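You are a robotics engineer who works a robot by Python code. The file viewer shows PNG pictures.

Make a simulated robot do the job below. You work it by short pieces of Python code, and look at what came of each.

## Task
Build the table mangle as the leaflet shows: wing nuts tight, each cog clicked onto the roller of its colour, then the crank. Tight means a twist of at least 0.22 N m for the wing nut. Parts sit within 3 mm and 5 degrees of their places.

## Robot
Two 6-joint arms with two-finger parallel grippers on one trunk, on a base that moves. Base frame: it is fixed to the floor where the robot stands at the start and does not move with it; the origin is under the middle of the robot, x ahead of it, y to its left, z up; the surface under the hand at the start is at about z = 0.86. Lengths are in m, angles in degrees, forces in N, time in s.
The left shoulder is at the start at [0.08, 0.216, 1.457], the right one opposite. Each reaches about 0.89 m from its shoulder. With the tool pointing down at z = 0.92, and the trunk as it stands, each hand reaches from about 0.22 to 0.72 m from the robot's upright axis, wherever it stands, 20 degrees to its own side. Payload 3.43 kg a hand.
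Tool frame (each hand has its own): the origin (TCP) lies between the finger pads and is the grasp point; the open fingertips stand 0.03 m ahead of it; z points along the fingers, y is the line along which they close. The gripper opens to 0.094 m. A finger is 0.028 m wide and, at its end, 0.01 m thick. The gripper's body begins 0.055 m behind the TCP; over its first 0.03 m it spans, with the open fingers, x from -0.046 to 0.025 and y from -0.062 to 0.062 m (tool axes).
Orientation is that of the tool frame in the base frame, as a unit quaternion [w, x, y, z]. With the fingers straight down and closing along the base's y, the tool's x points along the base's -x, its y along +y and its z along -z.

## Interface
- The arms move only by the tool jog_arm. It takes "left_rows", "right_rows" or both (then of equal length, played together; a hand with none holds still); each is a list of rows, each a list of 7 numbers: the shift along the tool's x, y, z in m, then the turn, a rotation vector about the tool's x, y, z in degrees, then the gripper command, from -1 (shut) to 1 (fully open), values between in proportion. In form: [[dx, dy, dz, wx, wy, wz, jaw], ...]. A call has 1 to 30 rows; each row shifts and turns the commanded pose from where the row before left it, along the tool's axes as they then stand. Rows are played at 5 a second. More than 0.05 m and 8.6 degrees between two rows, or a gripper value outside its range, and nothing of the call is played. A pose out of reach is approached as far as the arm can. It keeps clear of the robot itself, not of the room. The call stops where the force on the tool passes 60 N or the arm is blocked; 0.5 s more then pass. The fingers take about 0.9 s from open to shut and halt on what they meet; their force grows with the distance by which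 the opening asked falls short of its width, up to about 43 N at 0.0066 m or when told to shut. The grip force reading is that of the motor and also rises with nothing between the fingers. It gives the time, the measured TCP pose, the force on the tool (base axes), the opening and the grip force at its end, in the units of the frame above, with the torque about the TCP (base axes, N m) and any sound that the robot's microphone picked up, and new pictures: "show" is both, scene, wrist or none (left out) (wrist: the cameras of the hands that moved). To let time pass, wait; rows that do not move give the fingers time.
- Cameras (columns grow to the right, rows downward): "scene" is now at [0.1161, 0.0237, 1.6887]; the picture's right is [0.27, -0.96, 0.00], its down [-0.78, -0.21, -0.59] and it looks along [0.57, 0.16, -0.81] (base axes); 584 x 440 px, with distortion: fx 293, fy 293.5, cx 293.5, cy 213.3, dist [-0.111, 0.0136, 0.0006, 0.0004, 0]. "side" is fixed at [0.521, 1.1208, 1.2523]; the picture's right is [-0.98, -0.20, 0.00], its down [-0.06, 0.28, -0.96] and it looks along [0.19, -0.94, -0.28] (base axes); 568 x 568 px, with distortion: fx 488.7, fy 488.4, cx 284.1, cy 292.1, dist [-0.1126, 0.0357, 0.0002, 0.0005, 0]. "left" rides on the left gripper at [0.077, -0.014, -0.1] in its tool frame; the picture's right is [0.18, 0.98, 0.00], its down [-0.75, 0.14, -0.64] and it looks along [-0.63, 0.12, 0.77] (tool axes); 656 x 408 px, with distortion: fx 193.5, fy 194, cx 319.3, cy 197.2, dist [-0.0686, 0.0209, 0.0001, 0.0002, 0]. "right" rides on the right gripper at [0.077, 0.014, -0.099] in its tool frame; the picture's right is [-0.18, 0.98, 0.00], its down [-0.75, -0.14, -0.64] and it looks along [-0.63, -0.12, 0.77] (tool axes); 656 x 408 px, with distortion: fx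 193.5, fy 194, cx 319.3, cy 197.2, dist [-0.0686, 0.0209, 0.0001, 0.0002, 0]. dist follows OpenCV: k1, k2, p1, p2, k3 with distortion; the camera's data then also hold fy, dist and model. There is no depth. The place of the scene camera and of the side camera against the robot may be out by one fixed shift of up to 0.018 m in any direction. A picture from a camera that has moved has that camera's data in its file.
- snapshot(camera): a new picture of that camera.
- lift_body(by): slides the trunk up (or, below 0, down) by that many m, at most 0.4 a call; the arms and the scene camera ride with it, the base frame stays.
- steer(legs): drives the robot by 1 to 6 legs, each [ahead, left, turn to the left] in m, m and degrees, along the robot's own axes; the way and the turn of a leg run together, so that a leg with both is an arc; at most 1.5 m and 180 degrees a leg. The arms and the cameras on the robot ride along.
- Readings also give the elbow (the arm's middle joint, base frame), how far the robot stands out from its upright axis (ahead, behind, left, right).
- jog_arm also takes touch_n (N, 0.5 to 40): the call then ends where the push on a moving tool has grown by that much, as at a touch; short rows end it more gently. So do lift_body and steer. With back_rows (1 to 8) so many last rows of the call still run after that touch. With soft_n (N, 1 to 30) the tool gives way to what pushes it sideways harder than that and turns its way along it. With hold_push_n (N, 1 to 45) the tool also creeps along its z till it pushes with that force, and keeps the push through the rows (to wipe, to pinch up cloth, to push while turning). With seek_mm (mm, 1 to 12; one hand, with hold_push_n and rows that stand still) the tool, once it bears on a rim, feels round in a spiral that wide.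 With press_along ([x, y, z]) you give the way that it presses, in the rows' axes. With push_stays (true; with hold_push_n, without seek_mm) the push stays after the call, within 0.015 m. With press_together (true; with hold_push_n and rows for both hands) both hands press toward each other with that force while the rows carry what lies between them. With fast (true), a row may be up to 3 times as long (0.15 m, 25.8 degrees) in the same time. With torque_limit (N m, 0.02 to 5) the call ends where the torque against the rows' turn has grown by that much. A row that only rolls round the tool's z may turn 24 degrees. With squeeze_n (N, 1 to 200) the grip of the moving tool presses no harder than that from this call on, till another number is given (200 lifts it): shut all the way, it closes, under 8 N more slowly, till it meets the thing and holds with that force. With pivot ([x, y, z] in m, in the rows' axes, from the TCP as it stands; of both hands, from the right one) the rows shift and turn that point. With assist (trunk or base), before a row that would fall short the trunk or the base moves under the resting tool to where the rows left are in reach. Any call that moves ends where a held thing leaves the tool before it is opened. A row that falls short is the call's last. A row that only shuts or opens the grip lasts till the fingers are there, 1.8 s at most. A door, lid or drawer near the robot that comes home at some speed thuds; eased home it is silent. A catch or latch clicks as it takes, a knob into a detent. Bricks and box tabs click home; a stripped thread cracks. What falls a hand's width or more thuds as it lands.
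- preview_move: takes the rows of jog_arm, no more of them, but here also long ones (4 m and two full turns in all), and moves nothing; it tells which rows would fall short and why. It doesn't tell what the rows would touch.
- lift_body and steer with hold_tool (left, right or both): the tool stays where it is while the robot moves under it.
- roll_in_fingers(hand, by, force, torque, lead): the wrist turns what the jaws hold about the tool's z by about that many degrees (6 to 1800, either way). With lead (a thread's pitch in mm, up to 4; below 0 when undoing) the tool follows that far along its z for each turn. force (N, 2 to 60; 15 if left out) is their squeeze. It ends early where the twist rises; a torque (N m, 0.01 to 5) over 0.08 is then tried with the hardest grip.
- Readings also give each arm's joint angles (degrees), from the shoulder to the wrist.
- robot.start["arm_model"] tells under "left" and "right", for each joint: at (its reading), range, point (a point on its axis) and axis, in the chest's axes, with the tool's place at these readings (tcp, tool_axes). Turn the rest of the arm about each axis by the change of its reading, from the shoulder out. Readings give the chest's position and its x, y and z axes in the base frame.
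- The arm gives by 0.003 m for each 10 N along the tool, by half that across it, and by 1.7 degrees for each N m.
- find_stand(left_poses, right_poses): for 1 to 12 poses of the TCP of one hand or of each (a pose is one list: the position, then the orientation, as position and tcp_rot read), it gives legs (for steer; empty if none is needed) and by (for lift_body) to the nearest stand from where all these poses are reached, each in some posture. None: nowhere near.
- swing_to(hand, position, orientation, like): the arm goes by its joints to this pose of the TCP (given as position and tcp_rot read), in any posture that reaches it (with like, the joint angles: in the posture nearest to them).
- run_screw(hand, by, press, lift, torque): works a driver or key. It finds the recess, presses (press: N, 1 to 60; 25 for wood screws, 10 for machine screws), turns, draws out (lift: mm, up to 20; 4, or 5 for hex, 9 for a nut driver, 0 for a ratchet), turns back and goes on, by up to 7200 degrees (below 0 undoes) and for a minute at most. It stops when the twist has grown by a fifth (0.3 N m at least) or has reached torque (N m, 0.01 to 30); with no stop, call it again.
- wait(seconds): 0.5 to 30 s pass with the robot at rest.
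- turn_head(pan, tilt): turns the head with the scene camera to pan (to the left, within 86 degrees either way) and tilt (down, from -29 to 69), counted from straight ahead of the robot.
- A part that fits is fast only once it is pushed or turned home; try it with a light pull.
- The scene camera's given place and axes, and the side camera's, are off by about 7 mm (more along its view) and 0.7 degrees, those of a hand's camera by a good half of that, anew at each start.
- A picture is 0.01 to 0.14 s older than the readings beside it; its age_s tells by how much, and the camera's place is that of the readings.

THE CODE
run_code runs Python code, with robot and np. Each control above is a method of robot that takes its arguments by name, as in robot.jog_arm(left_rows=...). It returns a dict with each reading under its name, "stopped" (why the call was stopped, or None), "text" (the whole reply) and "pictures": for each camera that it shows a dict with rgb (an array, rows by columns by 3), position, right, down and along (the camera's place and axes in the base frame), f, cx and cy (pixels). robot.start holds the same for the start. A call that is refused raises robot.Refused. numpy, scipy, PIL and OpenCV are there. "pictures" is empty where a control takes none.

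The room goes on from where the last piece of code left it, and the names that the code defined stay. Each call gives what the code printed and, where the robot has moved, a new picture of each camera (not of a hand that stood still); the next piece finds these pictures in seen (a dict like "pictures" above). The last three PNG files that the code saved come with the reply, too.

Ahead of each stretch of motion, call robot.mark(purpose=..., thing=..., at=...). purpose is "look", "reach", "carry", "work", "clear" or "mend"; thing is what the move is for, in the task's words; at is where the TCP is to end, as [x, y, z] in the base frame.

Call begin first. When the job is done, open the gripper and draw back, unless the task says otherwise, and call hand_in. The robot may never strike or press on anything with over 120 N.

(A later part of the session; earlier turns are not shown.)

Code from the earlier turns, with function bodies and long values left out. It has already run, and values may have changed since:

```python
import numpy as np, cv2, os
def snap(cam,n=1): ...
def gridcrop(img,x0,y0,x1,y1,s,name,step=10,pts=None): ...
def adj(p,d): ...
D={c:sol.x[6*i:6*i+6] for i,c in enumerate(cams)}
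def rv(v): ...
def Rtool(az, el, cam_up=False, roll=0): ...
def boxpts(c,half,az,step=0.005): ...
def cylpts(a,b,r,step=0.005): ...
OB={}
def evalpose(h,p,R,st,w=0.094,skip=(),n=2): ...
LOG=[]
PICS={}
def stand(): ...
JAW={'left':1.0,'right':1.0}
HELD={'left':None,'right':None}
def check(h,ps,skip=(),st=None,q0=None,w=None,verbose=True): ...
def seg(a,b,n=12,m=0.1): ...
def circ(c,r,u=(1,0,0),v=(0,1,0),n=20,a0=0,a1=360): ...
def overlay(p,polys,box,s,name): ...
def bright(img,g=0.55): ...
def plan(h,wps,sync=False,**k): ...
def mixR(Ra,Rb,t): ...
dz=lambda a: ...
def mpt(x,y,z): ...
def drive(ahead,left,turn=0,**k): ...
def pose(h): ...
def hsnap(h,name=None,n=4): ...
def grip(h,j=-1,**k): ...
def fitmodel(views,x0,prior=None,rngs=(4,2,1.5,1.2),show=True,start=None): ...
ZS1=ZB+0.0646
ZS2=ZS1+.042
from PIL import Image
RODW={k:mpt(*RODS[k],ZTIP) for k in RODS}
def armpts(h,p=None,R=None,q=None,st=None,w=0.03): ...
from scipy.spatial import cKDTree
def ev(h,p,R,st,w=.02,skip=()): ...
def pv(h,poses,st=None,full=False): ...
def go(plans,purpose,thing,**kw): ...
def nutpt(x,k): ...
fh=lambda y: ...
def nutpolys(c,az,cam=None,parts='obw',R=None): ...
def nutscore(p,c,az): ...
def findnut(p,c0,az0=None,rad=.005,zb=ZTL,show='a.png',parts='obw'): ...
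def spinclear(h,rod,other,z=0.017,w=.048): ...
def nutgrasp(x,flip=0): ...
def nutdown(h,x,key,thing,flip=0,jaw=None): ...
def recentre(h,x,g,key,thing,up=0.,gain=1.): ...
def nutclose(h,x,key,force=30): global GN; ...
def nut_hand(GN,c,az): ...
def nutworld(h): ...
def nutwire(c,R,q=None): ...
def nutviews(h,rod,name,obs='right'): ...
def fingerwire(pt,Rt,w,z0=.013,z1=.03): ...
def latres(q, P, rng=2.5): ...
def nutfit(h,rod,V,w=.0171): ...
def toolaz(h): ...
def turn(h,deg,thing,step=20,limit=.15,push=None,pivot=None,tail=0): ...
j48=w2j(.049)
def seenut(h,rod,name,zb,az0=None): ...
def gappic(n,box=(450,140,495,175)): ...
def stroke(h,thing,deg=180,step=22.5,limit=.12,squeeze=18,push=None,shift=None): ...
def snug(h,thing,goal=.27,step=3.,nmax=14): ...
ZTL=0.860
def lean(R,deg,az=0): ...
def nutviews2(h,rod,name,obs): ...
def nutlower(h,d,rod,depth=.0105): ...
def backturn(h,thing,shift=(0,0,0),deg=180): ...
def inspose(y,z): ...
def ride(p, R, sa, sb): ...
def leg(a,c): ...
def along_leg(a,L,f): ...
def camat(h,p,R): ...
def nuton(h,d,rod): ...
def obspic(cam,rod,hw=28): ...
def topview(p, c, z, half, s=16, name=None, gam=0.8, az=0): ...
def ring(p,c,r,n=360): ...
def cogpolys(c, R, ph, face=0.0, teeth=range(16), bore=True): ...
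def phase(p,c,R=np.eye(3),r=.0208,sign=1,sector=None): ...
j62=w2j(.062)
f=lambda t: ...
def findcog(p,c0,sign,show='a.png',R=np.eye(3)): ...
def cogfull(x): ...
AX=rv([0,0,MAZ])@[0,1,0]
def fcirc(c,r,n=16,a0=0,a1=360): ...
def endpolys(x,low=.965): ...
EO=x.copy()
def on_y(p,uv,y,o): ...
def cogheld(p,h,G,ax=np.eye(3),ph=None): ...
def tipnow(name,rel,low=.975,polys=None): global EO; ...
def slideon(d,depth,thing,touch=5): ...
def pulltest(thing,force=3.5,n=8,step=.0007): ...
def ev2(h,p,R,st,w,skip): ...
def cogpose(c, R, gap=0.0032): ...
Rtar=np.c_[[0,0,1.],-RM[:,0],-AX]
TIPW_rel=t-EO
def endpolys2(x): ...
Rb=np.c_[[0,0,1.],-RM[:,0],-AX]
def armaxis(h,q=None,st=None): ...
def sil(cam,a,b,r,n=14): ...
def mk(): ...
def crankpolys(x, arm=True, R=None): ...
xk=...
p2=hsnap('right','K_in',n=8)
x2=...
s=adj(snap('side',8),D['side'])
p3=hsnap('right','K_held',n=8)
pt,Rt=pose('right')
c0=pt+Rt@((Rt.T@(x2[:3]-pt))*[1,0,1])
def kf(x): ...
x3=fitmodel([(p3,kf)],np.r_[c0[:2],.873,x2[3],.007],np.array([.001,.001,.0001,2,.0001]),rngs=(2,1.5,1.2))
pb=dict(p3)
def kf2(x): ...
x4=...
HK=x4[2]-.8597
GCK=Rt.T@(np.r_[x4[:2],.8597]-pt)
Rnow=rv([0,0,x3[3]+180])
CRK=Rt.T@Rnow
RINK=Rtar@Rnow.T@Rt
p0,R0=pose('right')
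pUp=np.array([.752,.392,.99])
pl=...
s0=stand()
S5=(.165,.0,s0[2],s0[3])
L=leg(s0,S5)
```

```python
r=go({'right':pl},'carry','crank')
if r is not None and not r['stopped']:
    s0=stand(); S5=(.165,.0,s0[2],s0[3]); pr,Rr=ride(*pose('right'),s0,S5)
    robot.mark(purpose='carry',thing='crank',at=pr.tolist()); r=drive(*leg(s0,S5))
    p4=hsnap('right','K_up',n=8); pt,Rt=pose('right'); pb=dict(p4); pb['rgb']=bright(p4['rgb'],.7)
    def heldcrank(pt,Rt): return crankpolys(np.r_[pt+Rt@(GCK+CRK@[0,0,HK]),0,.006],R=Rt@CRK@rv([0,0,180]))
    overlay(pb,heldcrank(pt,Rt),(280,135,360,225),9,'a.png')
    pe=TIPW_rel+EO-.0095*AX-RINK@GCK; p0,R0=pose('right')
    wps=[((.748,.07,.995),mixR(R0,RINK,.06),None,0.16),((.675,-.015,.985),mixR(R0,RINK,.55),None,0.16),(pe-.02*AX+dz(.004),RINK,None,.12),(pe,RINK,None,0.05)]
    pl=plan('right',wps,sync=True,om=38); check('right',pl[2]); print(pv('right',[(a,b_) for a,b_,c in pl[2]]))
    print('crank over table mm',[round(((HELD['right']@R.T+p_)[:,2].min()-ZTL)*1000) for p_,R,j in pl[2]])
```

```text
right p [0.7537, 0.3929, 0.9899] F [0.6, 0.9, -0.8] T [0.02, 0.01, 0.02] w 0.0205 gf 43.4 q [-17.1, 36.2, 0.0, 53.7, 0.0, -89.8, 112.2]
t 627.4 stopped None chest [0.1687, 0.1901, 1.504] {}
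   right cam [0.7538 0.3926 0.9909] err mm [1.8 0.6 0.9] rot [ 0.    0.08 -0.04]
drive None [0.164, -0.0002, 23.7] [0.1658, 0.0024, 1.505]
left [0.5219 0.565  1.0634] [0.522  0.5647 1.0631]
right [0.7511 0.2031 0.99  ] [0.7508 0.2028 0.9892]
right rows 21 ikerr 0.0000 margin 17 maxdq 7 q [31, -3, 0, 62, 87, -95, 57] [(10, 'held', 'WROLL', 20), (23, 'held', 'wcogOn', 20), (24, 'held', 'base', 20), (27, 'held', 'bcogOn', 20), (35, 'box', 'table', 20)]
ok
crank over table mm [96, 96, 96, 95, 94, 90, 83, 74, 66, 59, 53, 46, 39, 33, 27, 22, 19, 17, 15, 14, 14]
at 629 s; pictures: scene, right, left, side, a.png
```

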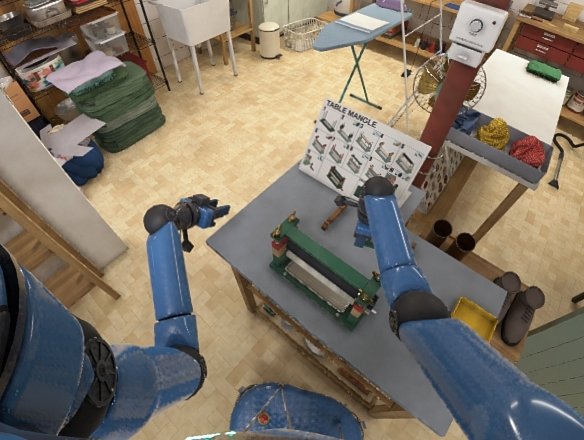

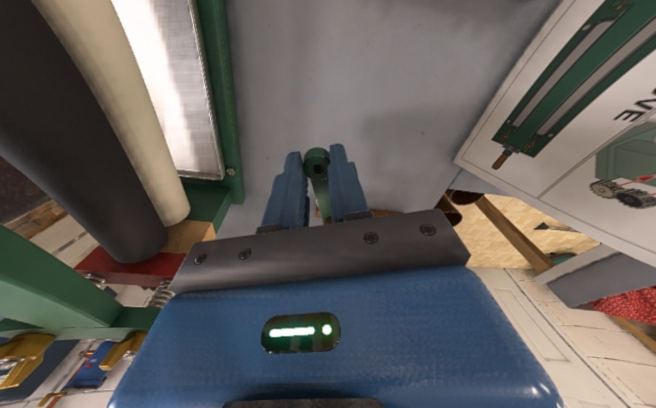

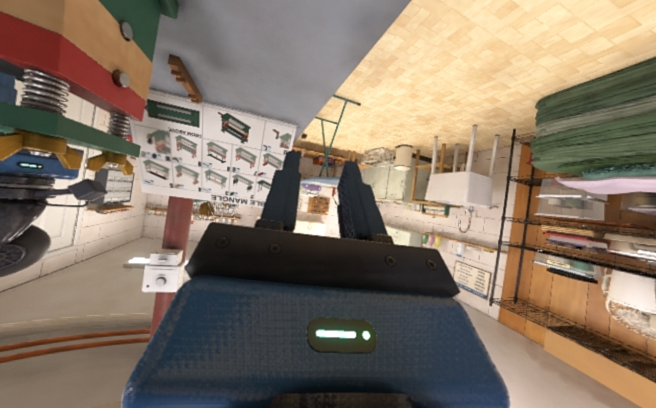

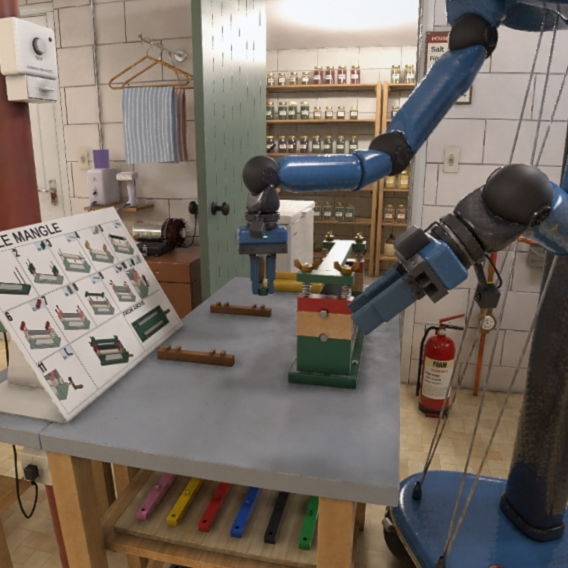

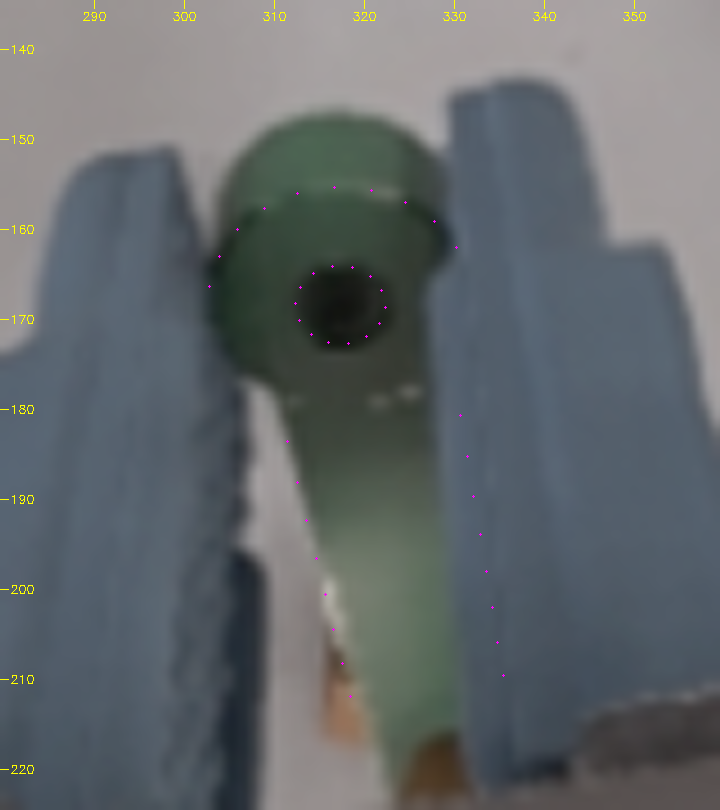

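```python
r=go({'right':pl},'carry','crank'); GC=GCK.copy()
d=tipnow('K_near',TIPW_rel,polys=endpolys2)
p=adj(PICS['K_near'],D['right']); pt,Rt=pose('right'); pb=dict(p); pb['rgb']=bright(p['rgb'],.7)
# the white cog's face gives the roller's present place
cw=TIPW_rel+EO+AX*.0145
xw2=fitmodel([(p,lambda x:cogpolys(cw+Rb@[x[0],x[1],x[2]],Rb,x[3],teeth=[0,1,2,3,13,14,15],bore=False))],[1e-5,1e-5,1e-5,20.5],np.array([.001,.001,.002,3]),rngs=(2,1.5,1.2))
overlay(pb,cogpolys(cw+Rb@xw2[:3],Rb,xw2[3])+heldcrank(pt,Rt)+[fcirc(TIPW_rel+EO,.0035)],(275,100,365,215),8,'b.png')
```

```text
right p [0.5955, 0.0044, 0.943] F [-0.9, 0.1, -0.8] T [-0.03, 0.01, 0.02] w 0.0205 gf 42.9 q [30.4, -3.5, 0.0, 62.0, 87.4, -94.6, 57.1]
t 633.8 stopped None chest [0.1653, -0.0036, 1.5037] {}
   right cam [0.5957 0.0053 0.9436] err mm [-0.1 -3.4 -0.2] rot [ 0.24 -0.14  0.05]
fit [0.0003 0.002  0.0013] n 52 med res px 0.17 sd [0.0001 0.0002 0.0001]
part face - tip (mangle x,y,z) mm [  0.71 -13.32  -0.02] tool axis [0.09 0.19]
fit [ 0.0001  0.0003  0.0021 20.1472] n 39 med res px 0.14 sd [0.0003 0.0002 0.0008 0.3979]
at 634 s; pictures: scene, right, left, side, a.png, b.png
```

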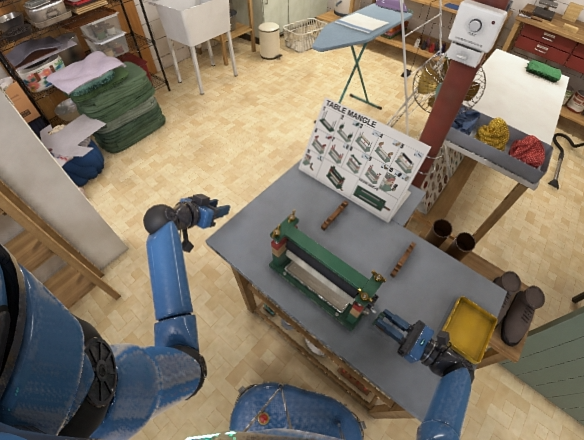

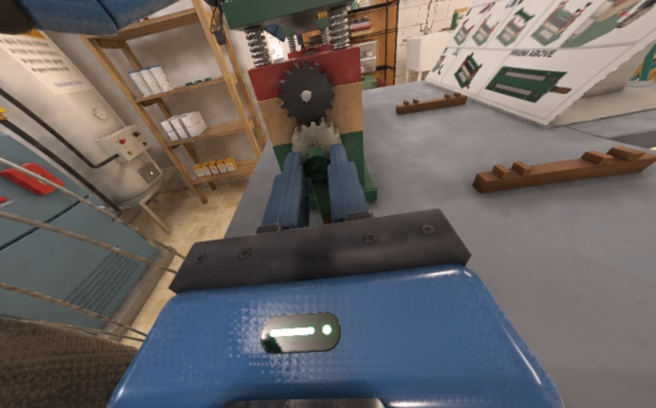

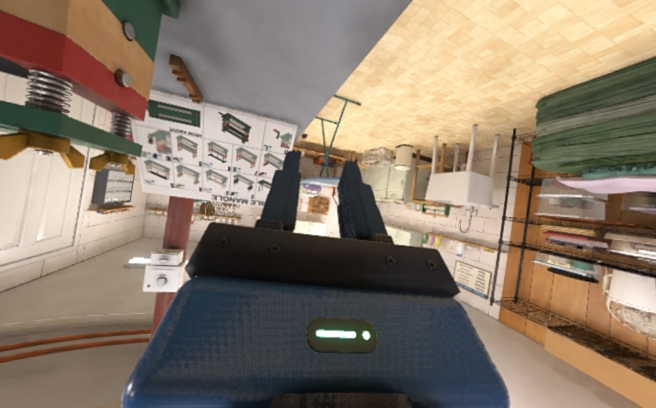

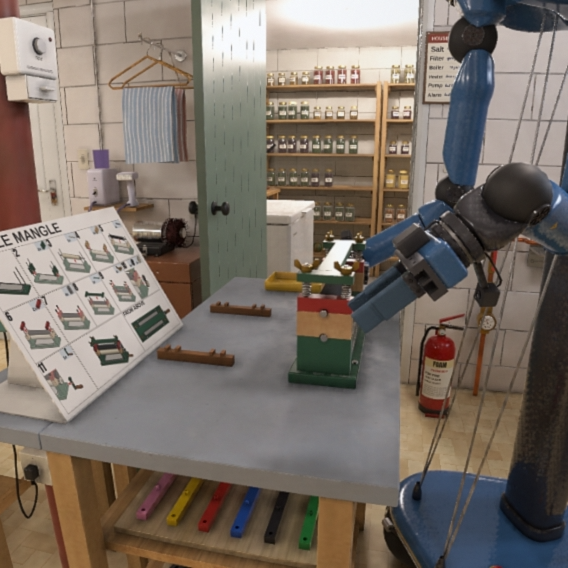

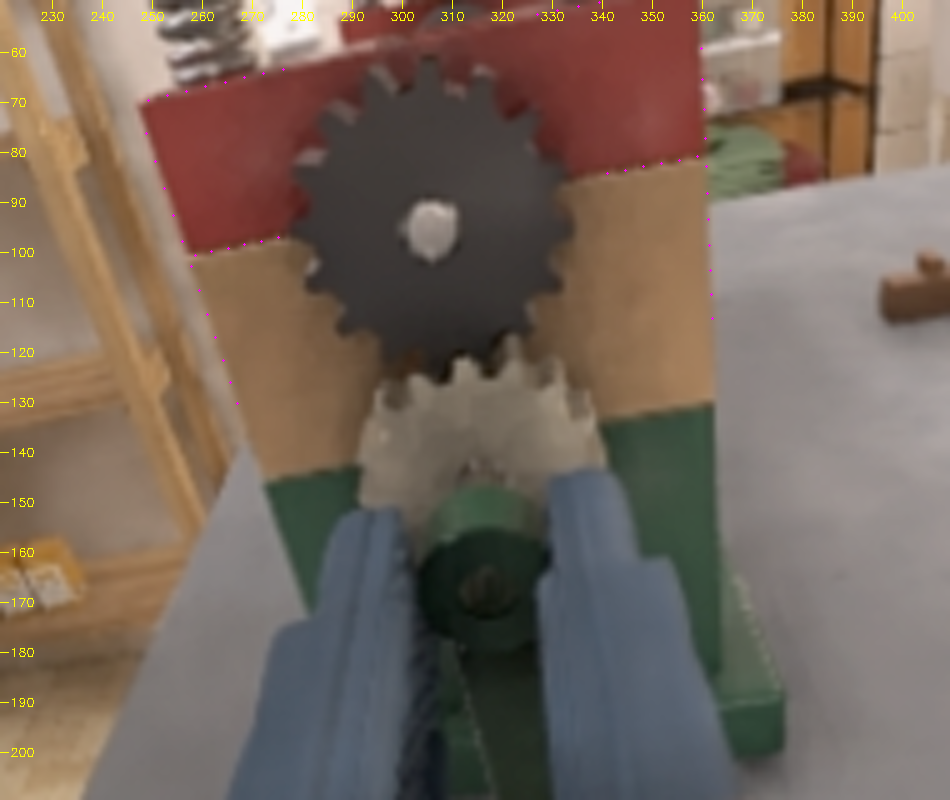

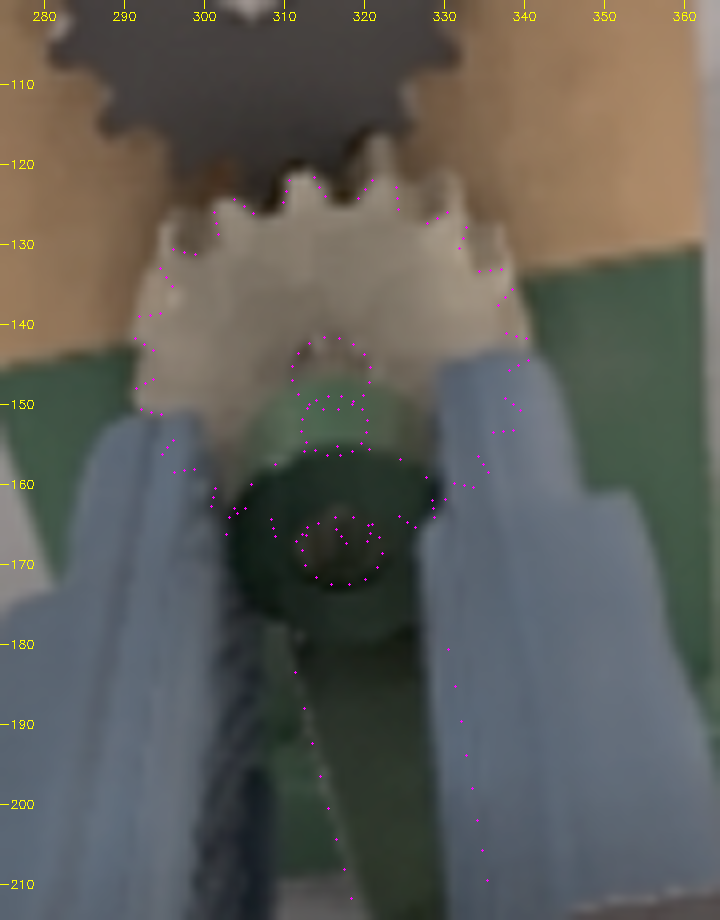

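```python
d2=np.array([.0009,d[1]+.0021,-.0001]); yTK=(pose('right')[0]@AX)-d2[1]
b=slideon(d2,.017,'crank')
q=hsnap('right','K_on',n=8); gridcrop(bright(q['rgb'],.65),265,90,375,215,7,'a.png',step=10)
```

```text
right p [0.5952, 0.0311, 0.9425] F [-1.8, -2.2, -1.4] T [-0.03, 0.01, 0.07] w 0.0205 gf 43.2 q [24.8, -3.8, 0.0, 62.4, 90.2, -89.7, 57.3]
t 637.8 stopped stopped in row 17 (right hand): the force on the tool changed by as much as was asked; the commanded pose now lies on the row's line, as far along as the tool got chest [0.1653, -0.0037, 1.5036] {'heard': 'snap'}
   right cam [0.5954 0.0312 0.9426] err mm [-0.1  0.  -1.3] rot [ 0.09 -0.1   0.07]
face past the tip mm 14.7
at 638 s; pictures: scene, right, side, a.png
```

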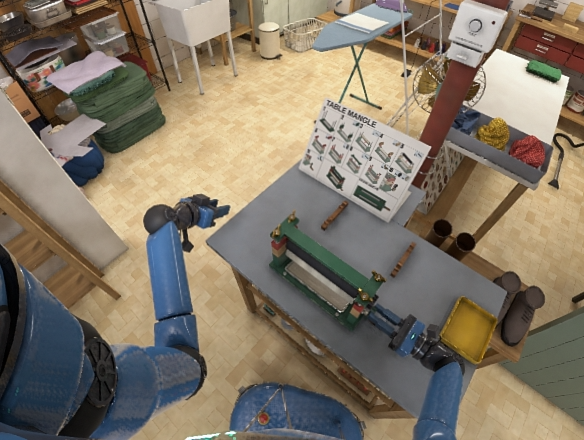

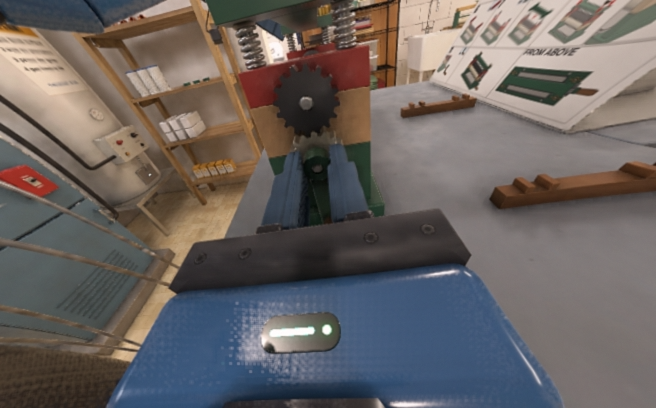

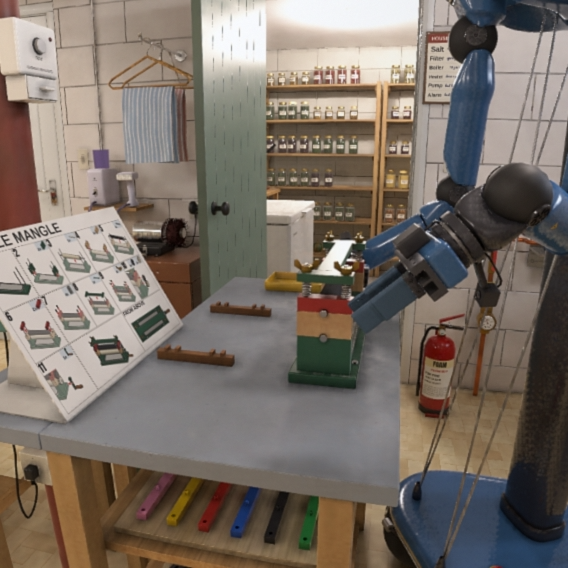

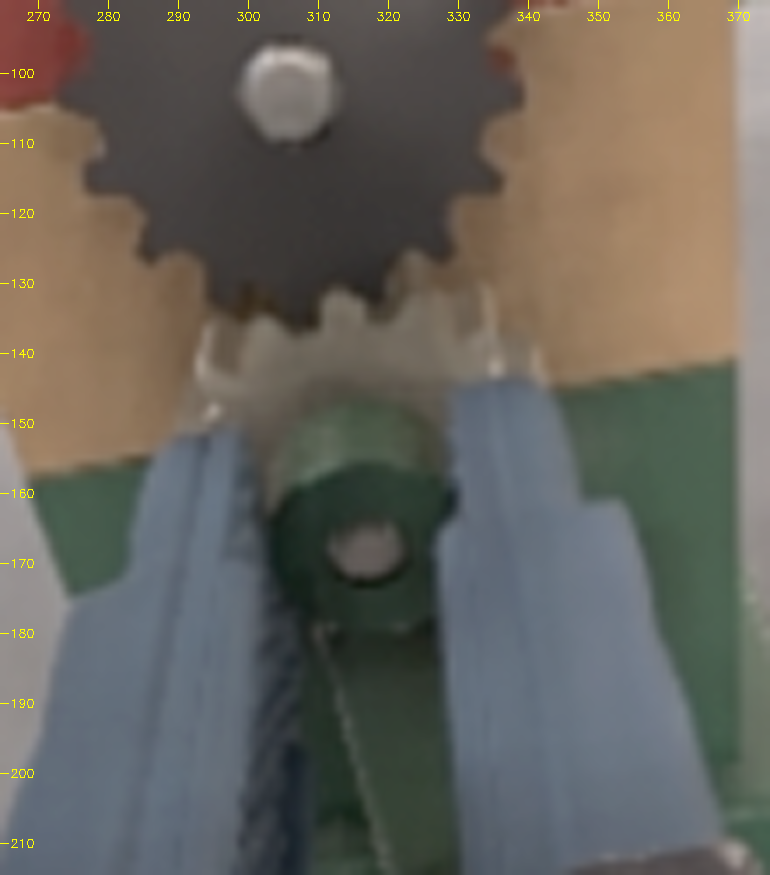

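```python
r=pulltest('crank',force=6,n=10)
q=hsnap('right','K_pull',n=8); gridcrop(bright(q['rgb'],.65),265,90,375,215,7,'a.png',step=10)
```

```text
right p [0.5952, 0.0294, 0.9435] F [1.3, 1.8, -3.1] T [-0.03, 0.01, 0.03] w 0.0205 gf 43.2 q [25.3, -3.9, 0.0, 62.4, 90.0, -90.2, 57.3]
t 640.1 stopped stopped in row 9 (right hand): the force on the tool changed by as much as was asked; the commanded pose now lies on the row's line, as far along as the tool got chest [0.1656, -0.0033, 1.5037] {}
   right cam [0.5954 0.0292 0.9429] err mm [-0.  0. -1.] rot [ 0.1  -0.08  0.17]
came back mm 1.98
at 640 s; pictures: scene, side, a.png
```

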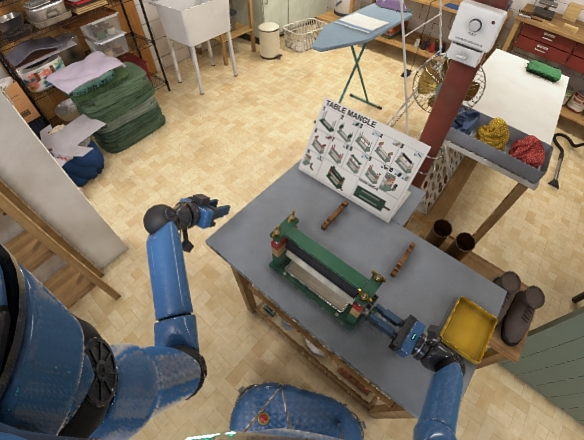

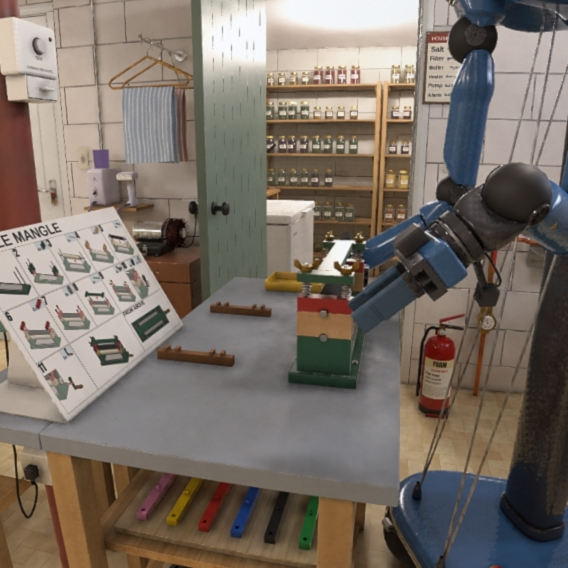

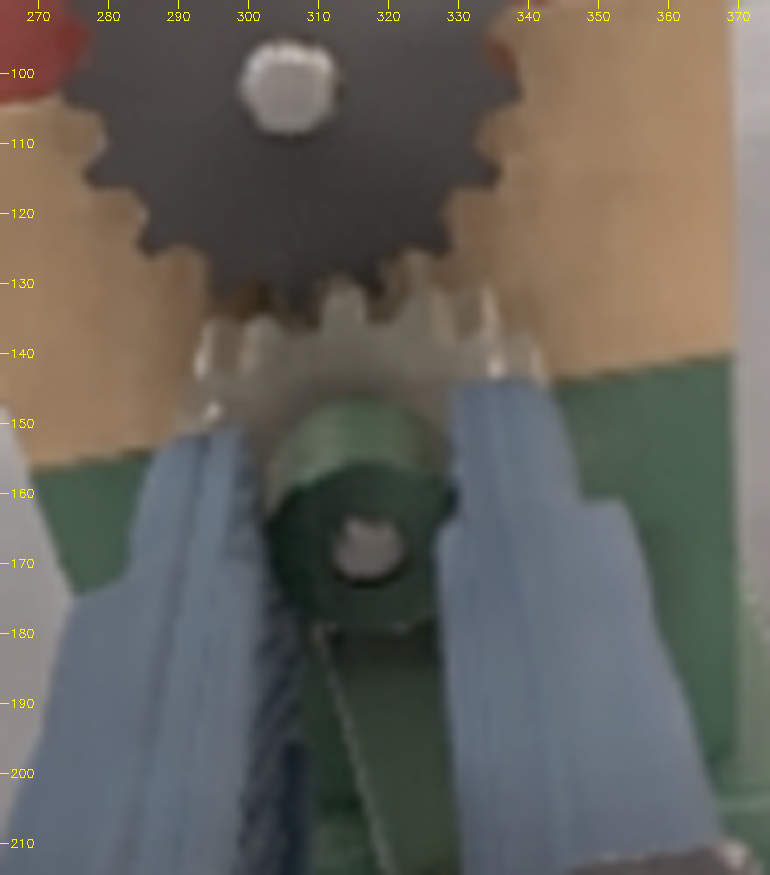

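```python
pt,Rt=pose('right'); OB['crankOn']=HELD['right']@Rt.T+pt; HELD['right']=None
pEnd=np.array([.575,-.085,1.02]); REnd=Rtool(80,18,cam_up=True)
robot.mark(purpose='clear',thing='crank',at=pEnd.tolist()); r=grip('right',j48)
p0,R0=pose('right')
pl=plan('right',[(p0-AX*.035+dz(.004),R0,j62,0.09),(pEnd,REnd,1.0,0.16)],sync=True,om=38); check('right',pl[2])
pL=pose('left'); n=len(pl[2]); plL=(pL[0],pL[1],[(pL[0],pL[1],min(1.,JAW['left']+(1-JAW['left'])*(i+1)/4)) for i in range(n)])
r=go({'right':pl,'left':plL},'clear','crank')
q=hsnap('right','END',n=8); Image.fromarray(bright(q['rgb'],.8)[0:240,190:450]).resize((1040,960),Image.LANCZOS).save('a.png')
s=adj(snap('scene',8),D['scene']); Image.fromarray(bright(s['rgb'],.85)[195:360,250:420]).resize((1020,990),Image.LANCZOS).save('b.png')
s2=adj(snap('side',8),D['side']); Image.fromarray(bright(s2['rgb'],.85)[215:400,265:400]).resize((810,1110),Image.LANCZOS).save('c.png')
```

```text
right p [0.5937, 0.0291, 0.9428] F [-0.1, 0.1, 0.4] T [0.05, -0.01, -0.04] w 0.0489 gf 0.0 q [25.4, -4.0, 0.0, 62.5, 90.0, -90.2, 57.3]
t 640.9 stopped None chest [0.1649, -0.0035, 1.5037] {'left_mean force': [-0.14, -0.15, 0.05], 'right_mean force': [0.27, 0.71, -1.18]}
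right rows 9 ikerr 0.0000 margin 11 maxdq 10 q [50, -17, 0, 102, 70, -104, 80] [(9, 'f+', 'wcogOn', 0), (15, 'f+', 'crankOn', 0), (20, 'f+', 'WROLL', 0), (20, 'f+', 'bcogOn', 0), (40, 'box', 'table', 2)]
NOT RUN: right hand would fall short: row 7, 8, 9 (row 7: the arm would meet the robot's body; short by 0.02 m and 4.0 degrees; the last pose is in reach with the trunk moved by -0.2 m; with assist the robot looks for a place from which the rows are in reach)
at 641 s; pictures: scene, right, side, a.png, b.png, c.png
```

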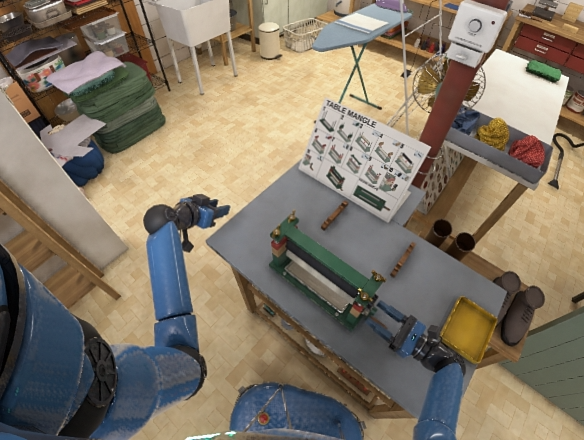

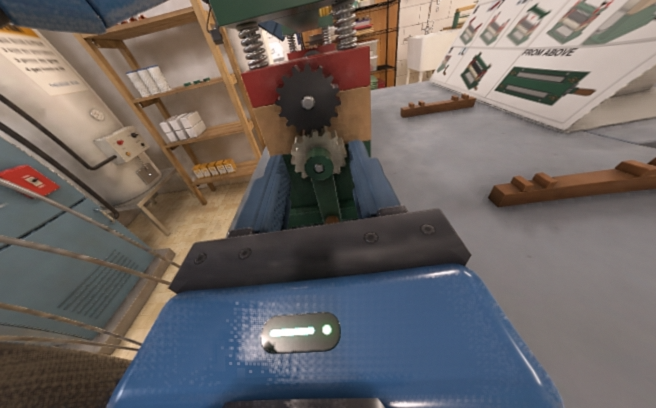

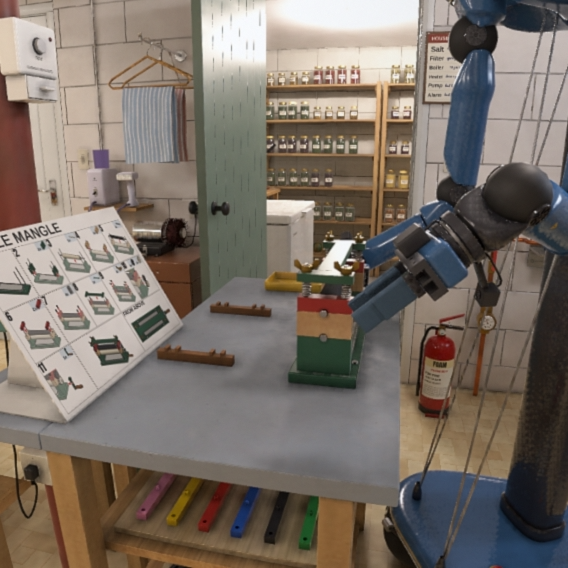

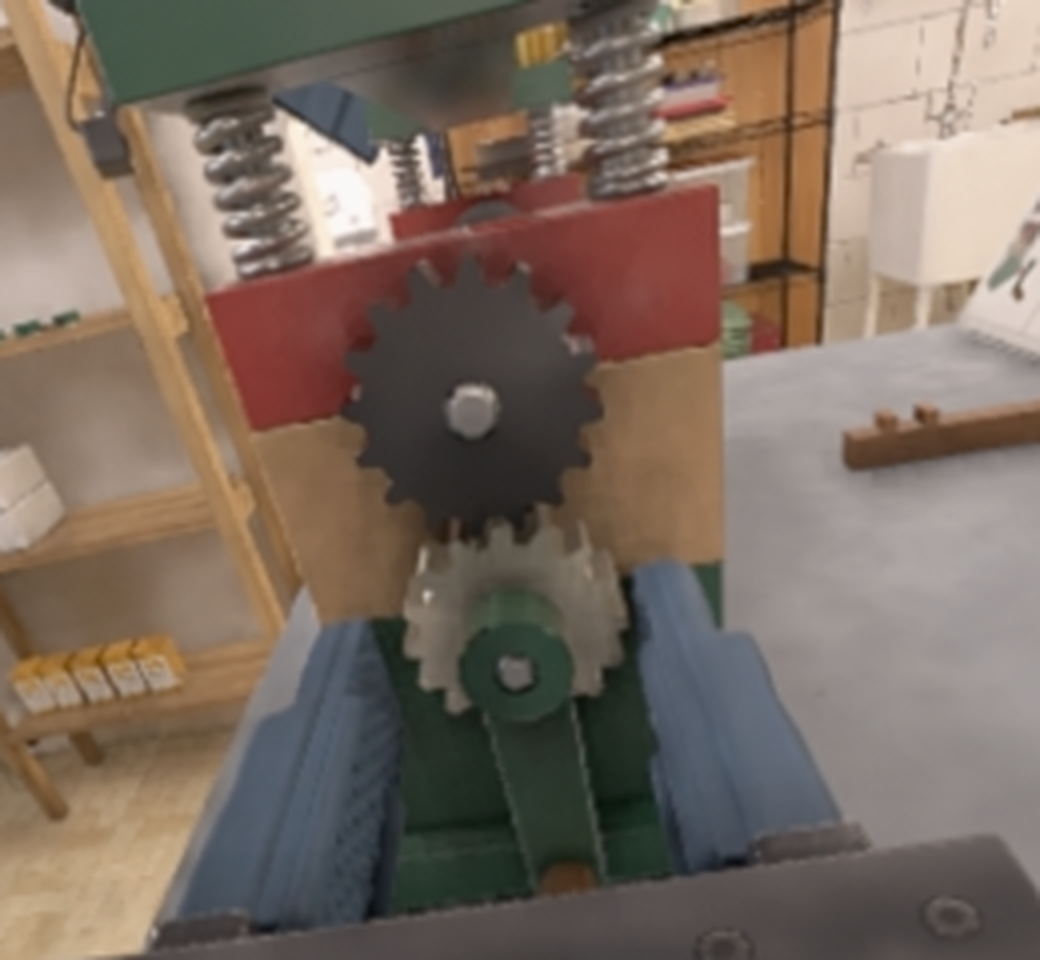

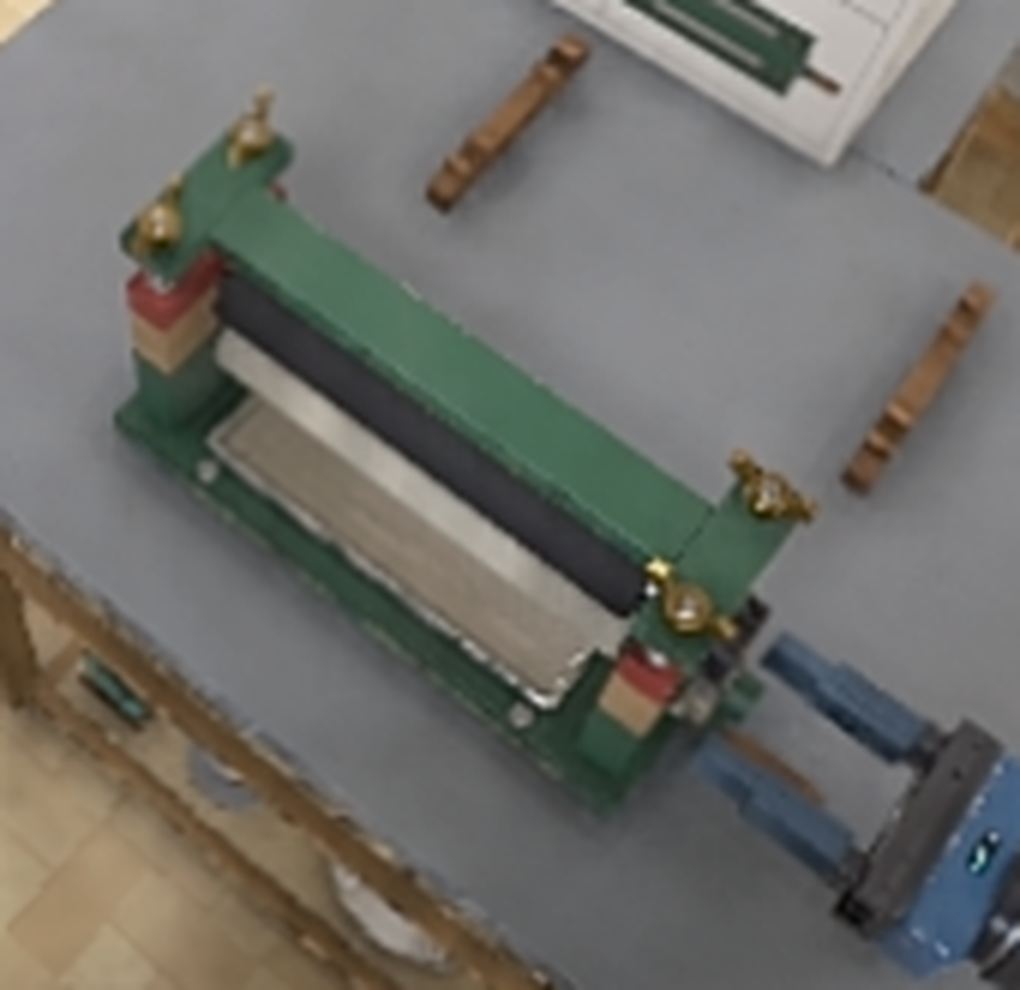

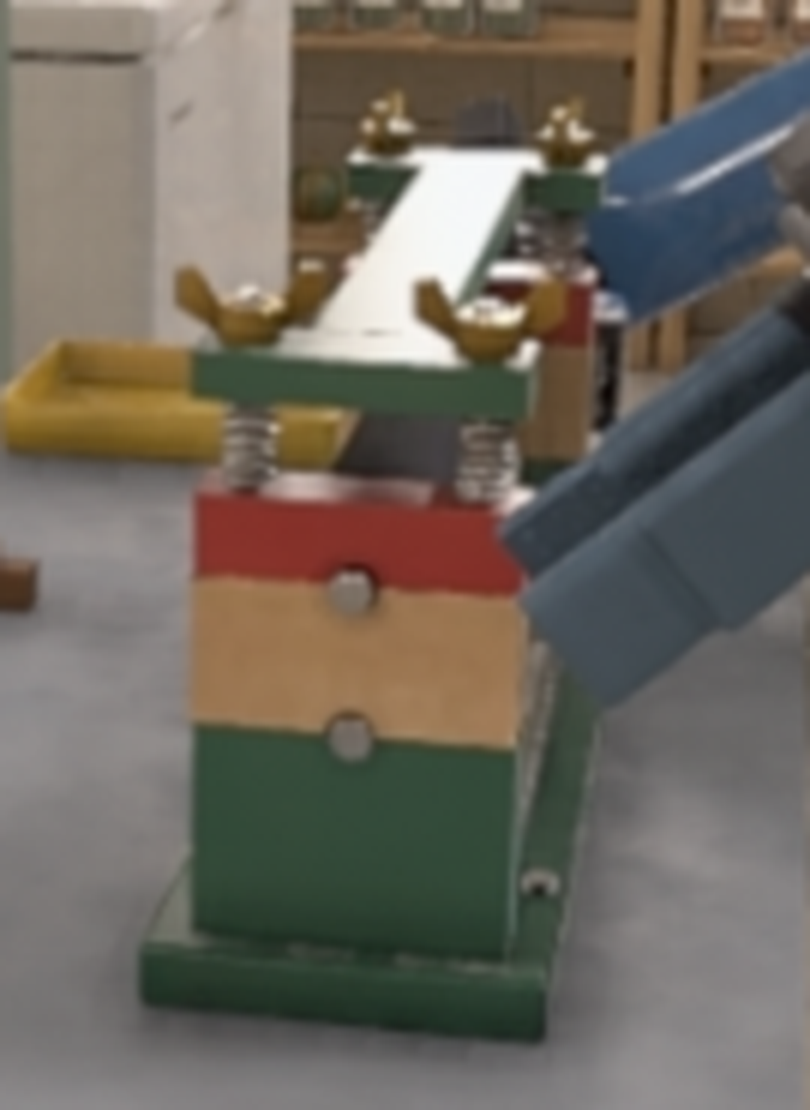

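```python
p0,R0=pose('right')
for pEnd,REnd in ((np.array([.65,-.085,1.02]),Rtool(88,18,cam_up=True)),(np.array([.68,-.085,1.02]),Rtool(85,20,cam_up=True)),(np.array([.70,-.07,1.02]),Rtool(80,22,cam_up=True))):
    pl=plan('right',[(p0-AX*.035+dz(.004),R0,j62,0.09),(pEnd,REnd,1.0,0.16)],sync=True,om=38); check('right',pl[2]); t=pv('right',[(a,b_) for a,b_,c in pl[2]]); print(t)
    if t=='ok': break
if t=='ok':
    pL=pose('left'); n=len(pl[2]); plL=(pL[0],pL[1],[(pL[0],pL[1],min(1.,JAW['left']+(1-JAW['left'])*(i+1)/4)) for i in range(n)])
    r=go({'right':pl,'left':plL},'clear','crank')
q=hsnap('right','END',n=8); Image.fromarray(bright(q['rgb'],.8)[0:240,160:420]).resize((1040,960),Image.LANCZOS).save('a.png')
s=adj(snap('scene',8),D['scene']); Image.fromarray(bright(s['rgb'],.85)[195:360,250:420]).resize((1020,990),Image.LANCZOS).save('b.png')
```

```text
right rows 9 ikerr 0.0000 margin 10 maxdq 6 q [43, -2, 0, 89, 70, -105, 81] [(10, 'f+', 'wcogOn', 0), (15, 'f+', 'crankOn', 0), (20, 'f+', 'WROLL', 0), (20, 'f+', 'bcogOn', 0), (41, 'box', 'table', 2)]
ok
right p [0.6525, -0.0875, 1.0195] F [0.0, -0.1, 0.9] T [0.03, 0.03, 0.0] w 0.094 gf 0.1 q [43.3, -2.0, 0.0, 88.2, 70.1, -105.3, 80.6]
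left p [0.5232, 0.5611, 1.0635] F [0.1, -0.3, -0.5] T [0.02, -0.02, 0.04] w 0.0937 gf 0.0 q [31.5, 3.8, 0.0, 102.1, 35.7, -70.3, -46.9]
t 643.0 stopped None chest [0.165, -0.0036, 1.5037] {}
   right cam [ 0.6523 -0.0869  1.0192] err mm [ 2.3 -1.9 -0.8] rot [-0.1  -0.11 -0.18]
   left cam [0.5223 0.5611 1.0642] err mm [0.5 0.4 0. ] rot [-0.01  0.01  0.  ]
at 643 s; pictures: scene, right, left, side, a.png, b.png
```

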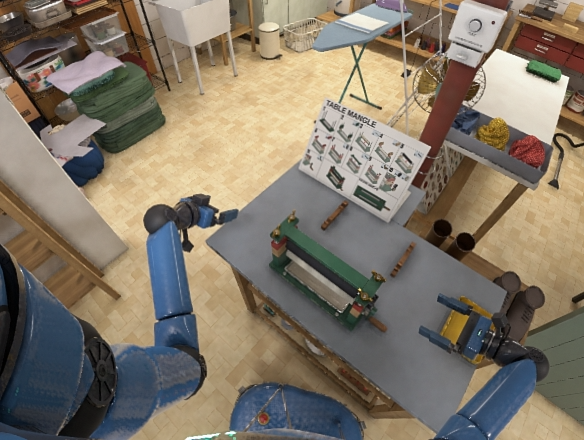

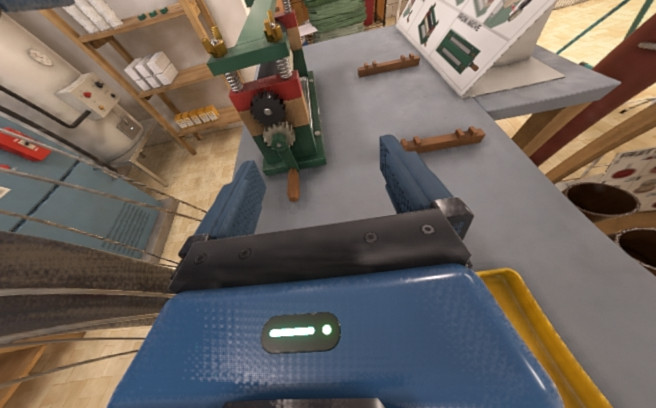

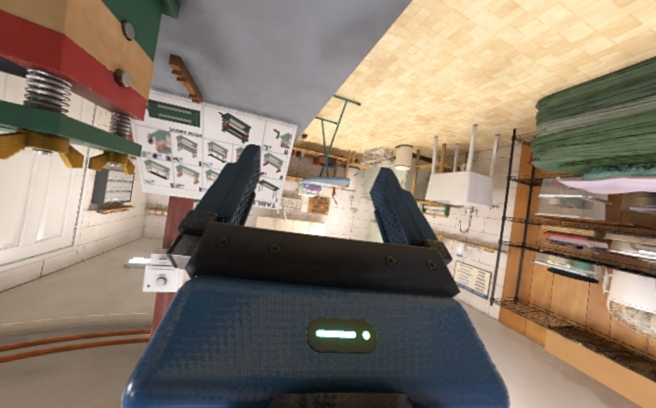

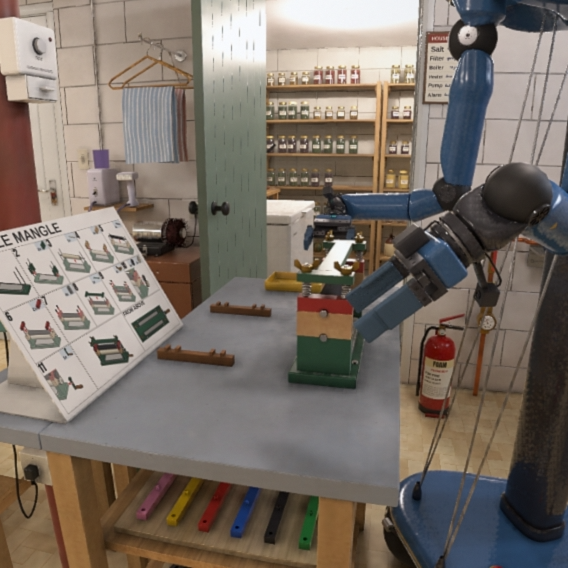

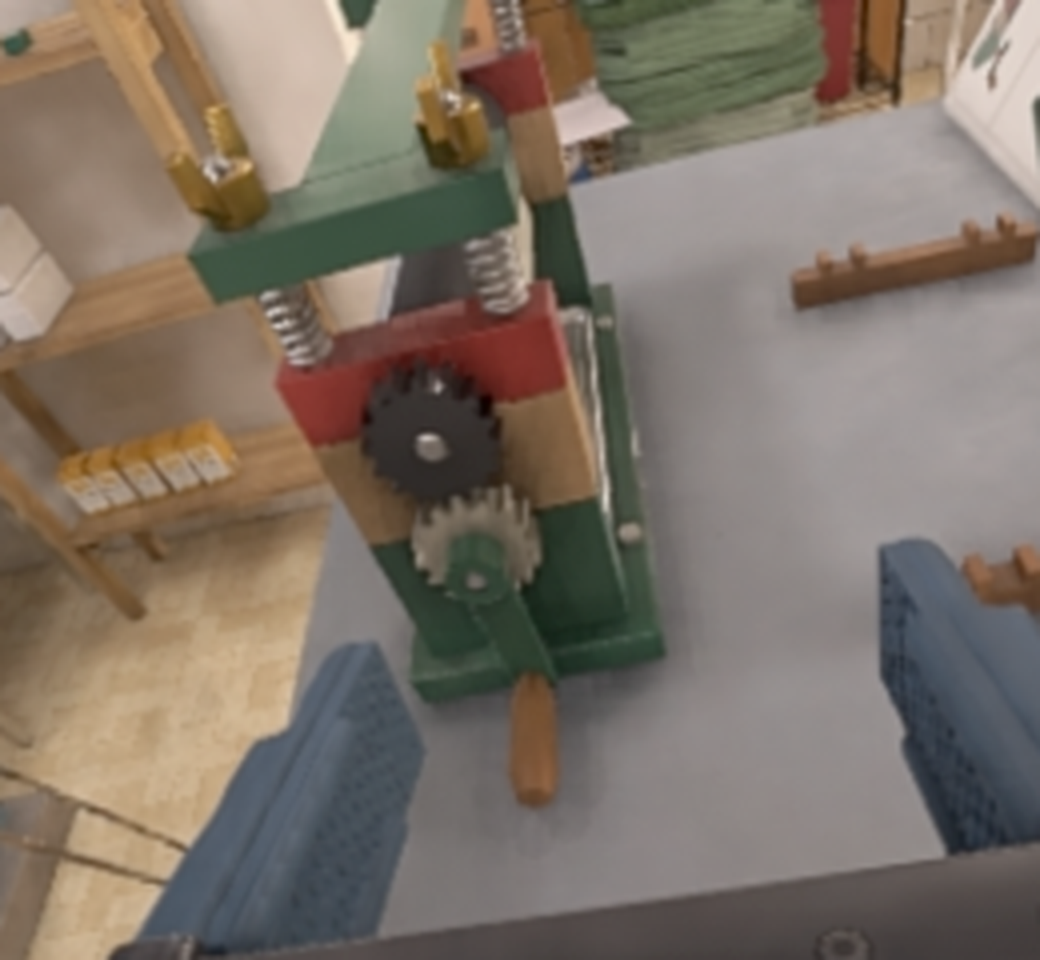

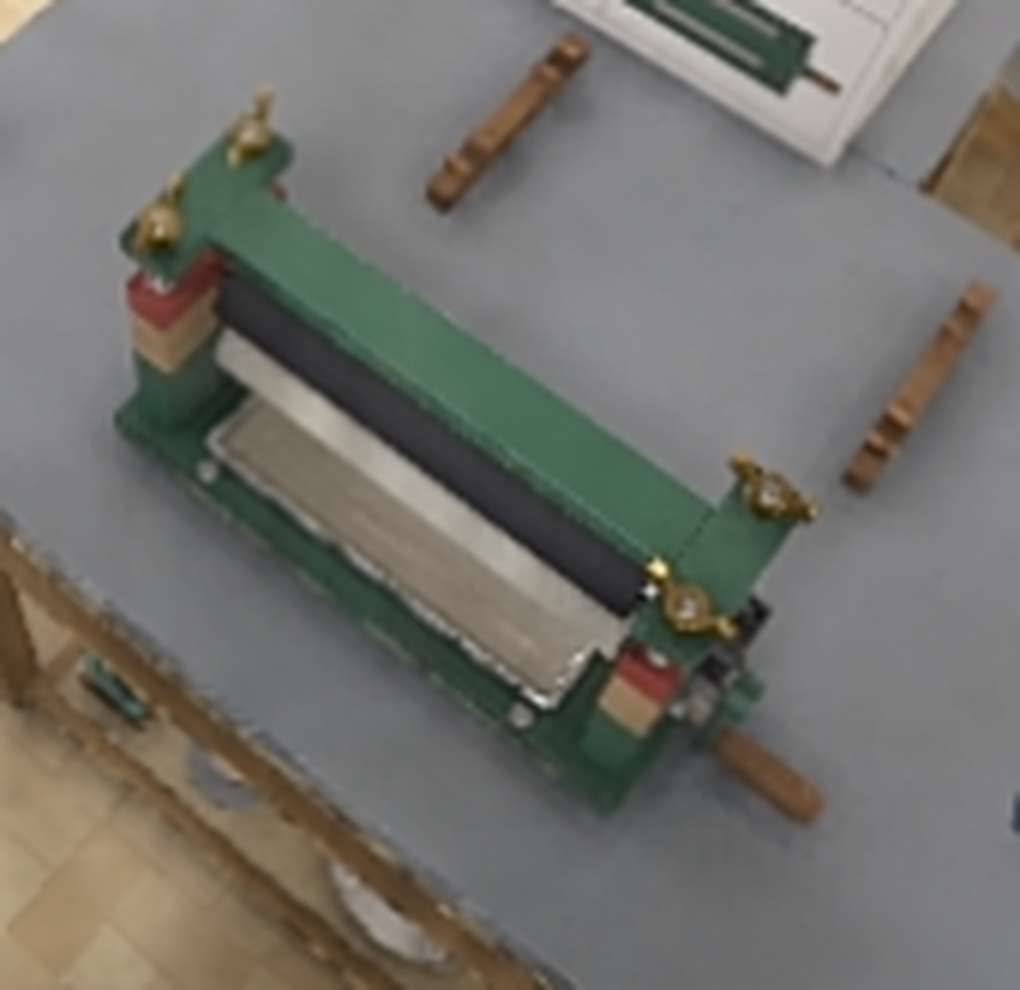

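```python
print([(r['time'],r['heard']) for r in LOG if 'heard' in r])
print('max force',max((round(float(np.linalg.norm(r[h+'_contact_force'])),1),r['time'],h) for r in LOG for h in ('left','right')))
q=adj(PICS['END'],D['right']); x=fitmodel([(q,endpolys2)],EO,np.array([.004,.004,.004]),rngs=(3,2,1.2,1)); E2=x.copy()
qb=dict(q); qb['rgb']=bright(q['rgb'],.8)
hub=mpt(0,-.1838,ZS1-.0005)+E2
P=endpolys2(E2)+cogpolys(mpt(0,-.168,ZS2-.0005)+E2,Rb,12.3)+cogpolys(mpt(0,-.170,ZS1-.0005)+E2,Rb,20.2,bore=False)+[fcirc(hub,.011),seg(hub+AX*.006+[.008,0,-.012],hub+AX*.006+[.008,0,-.06],8,0),seg(hub+AX*.006+[-.008,0,-.012],hub+AX*.006+[-.008,0,-.06],8,0)]
P+=[c for k,a in (('FR',86),('NR',88)) for c in nutpolys(np.r_[RODW[k][:2],1.0497]+E2*[1,0,1],a)]
overlay(qb,P,(195,5,335,210),5,'a.png')
s=adj(snap('scene',8),D['scene']); print({k:round(float(cKDTree(armpts(k,*pose(k),w=.094)).query(np.concatenate([OB[o] for o in ('TOP','crankOn','R_L','R_R','nutNL','nutFL','bcogOn')]))[0].min()),3) for k in ('left','right')})
Image.fromarray(bright(s['rgb'],.85)[95:400,190:540]).resize((1225,1068),Image.LANCZOS).save('b.png')
```

```text
[(592.0, 'snap'), (612.1, 'snap'), (637.8, 'snap')]
max force (22.7, 4.8, 'right')
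fit [0.0011 0.0012 0.001 ] n 52 med res px 0.20 sd [0.0001 0.0005 0.0003]
{'left': 0.111, 'right': 0.119}
at 643 s; pictures: a.png, b.png
```

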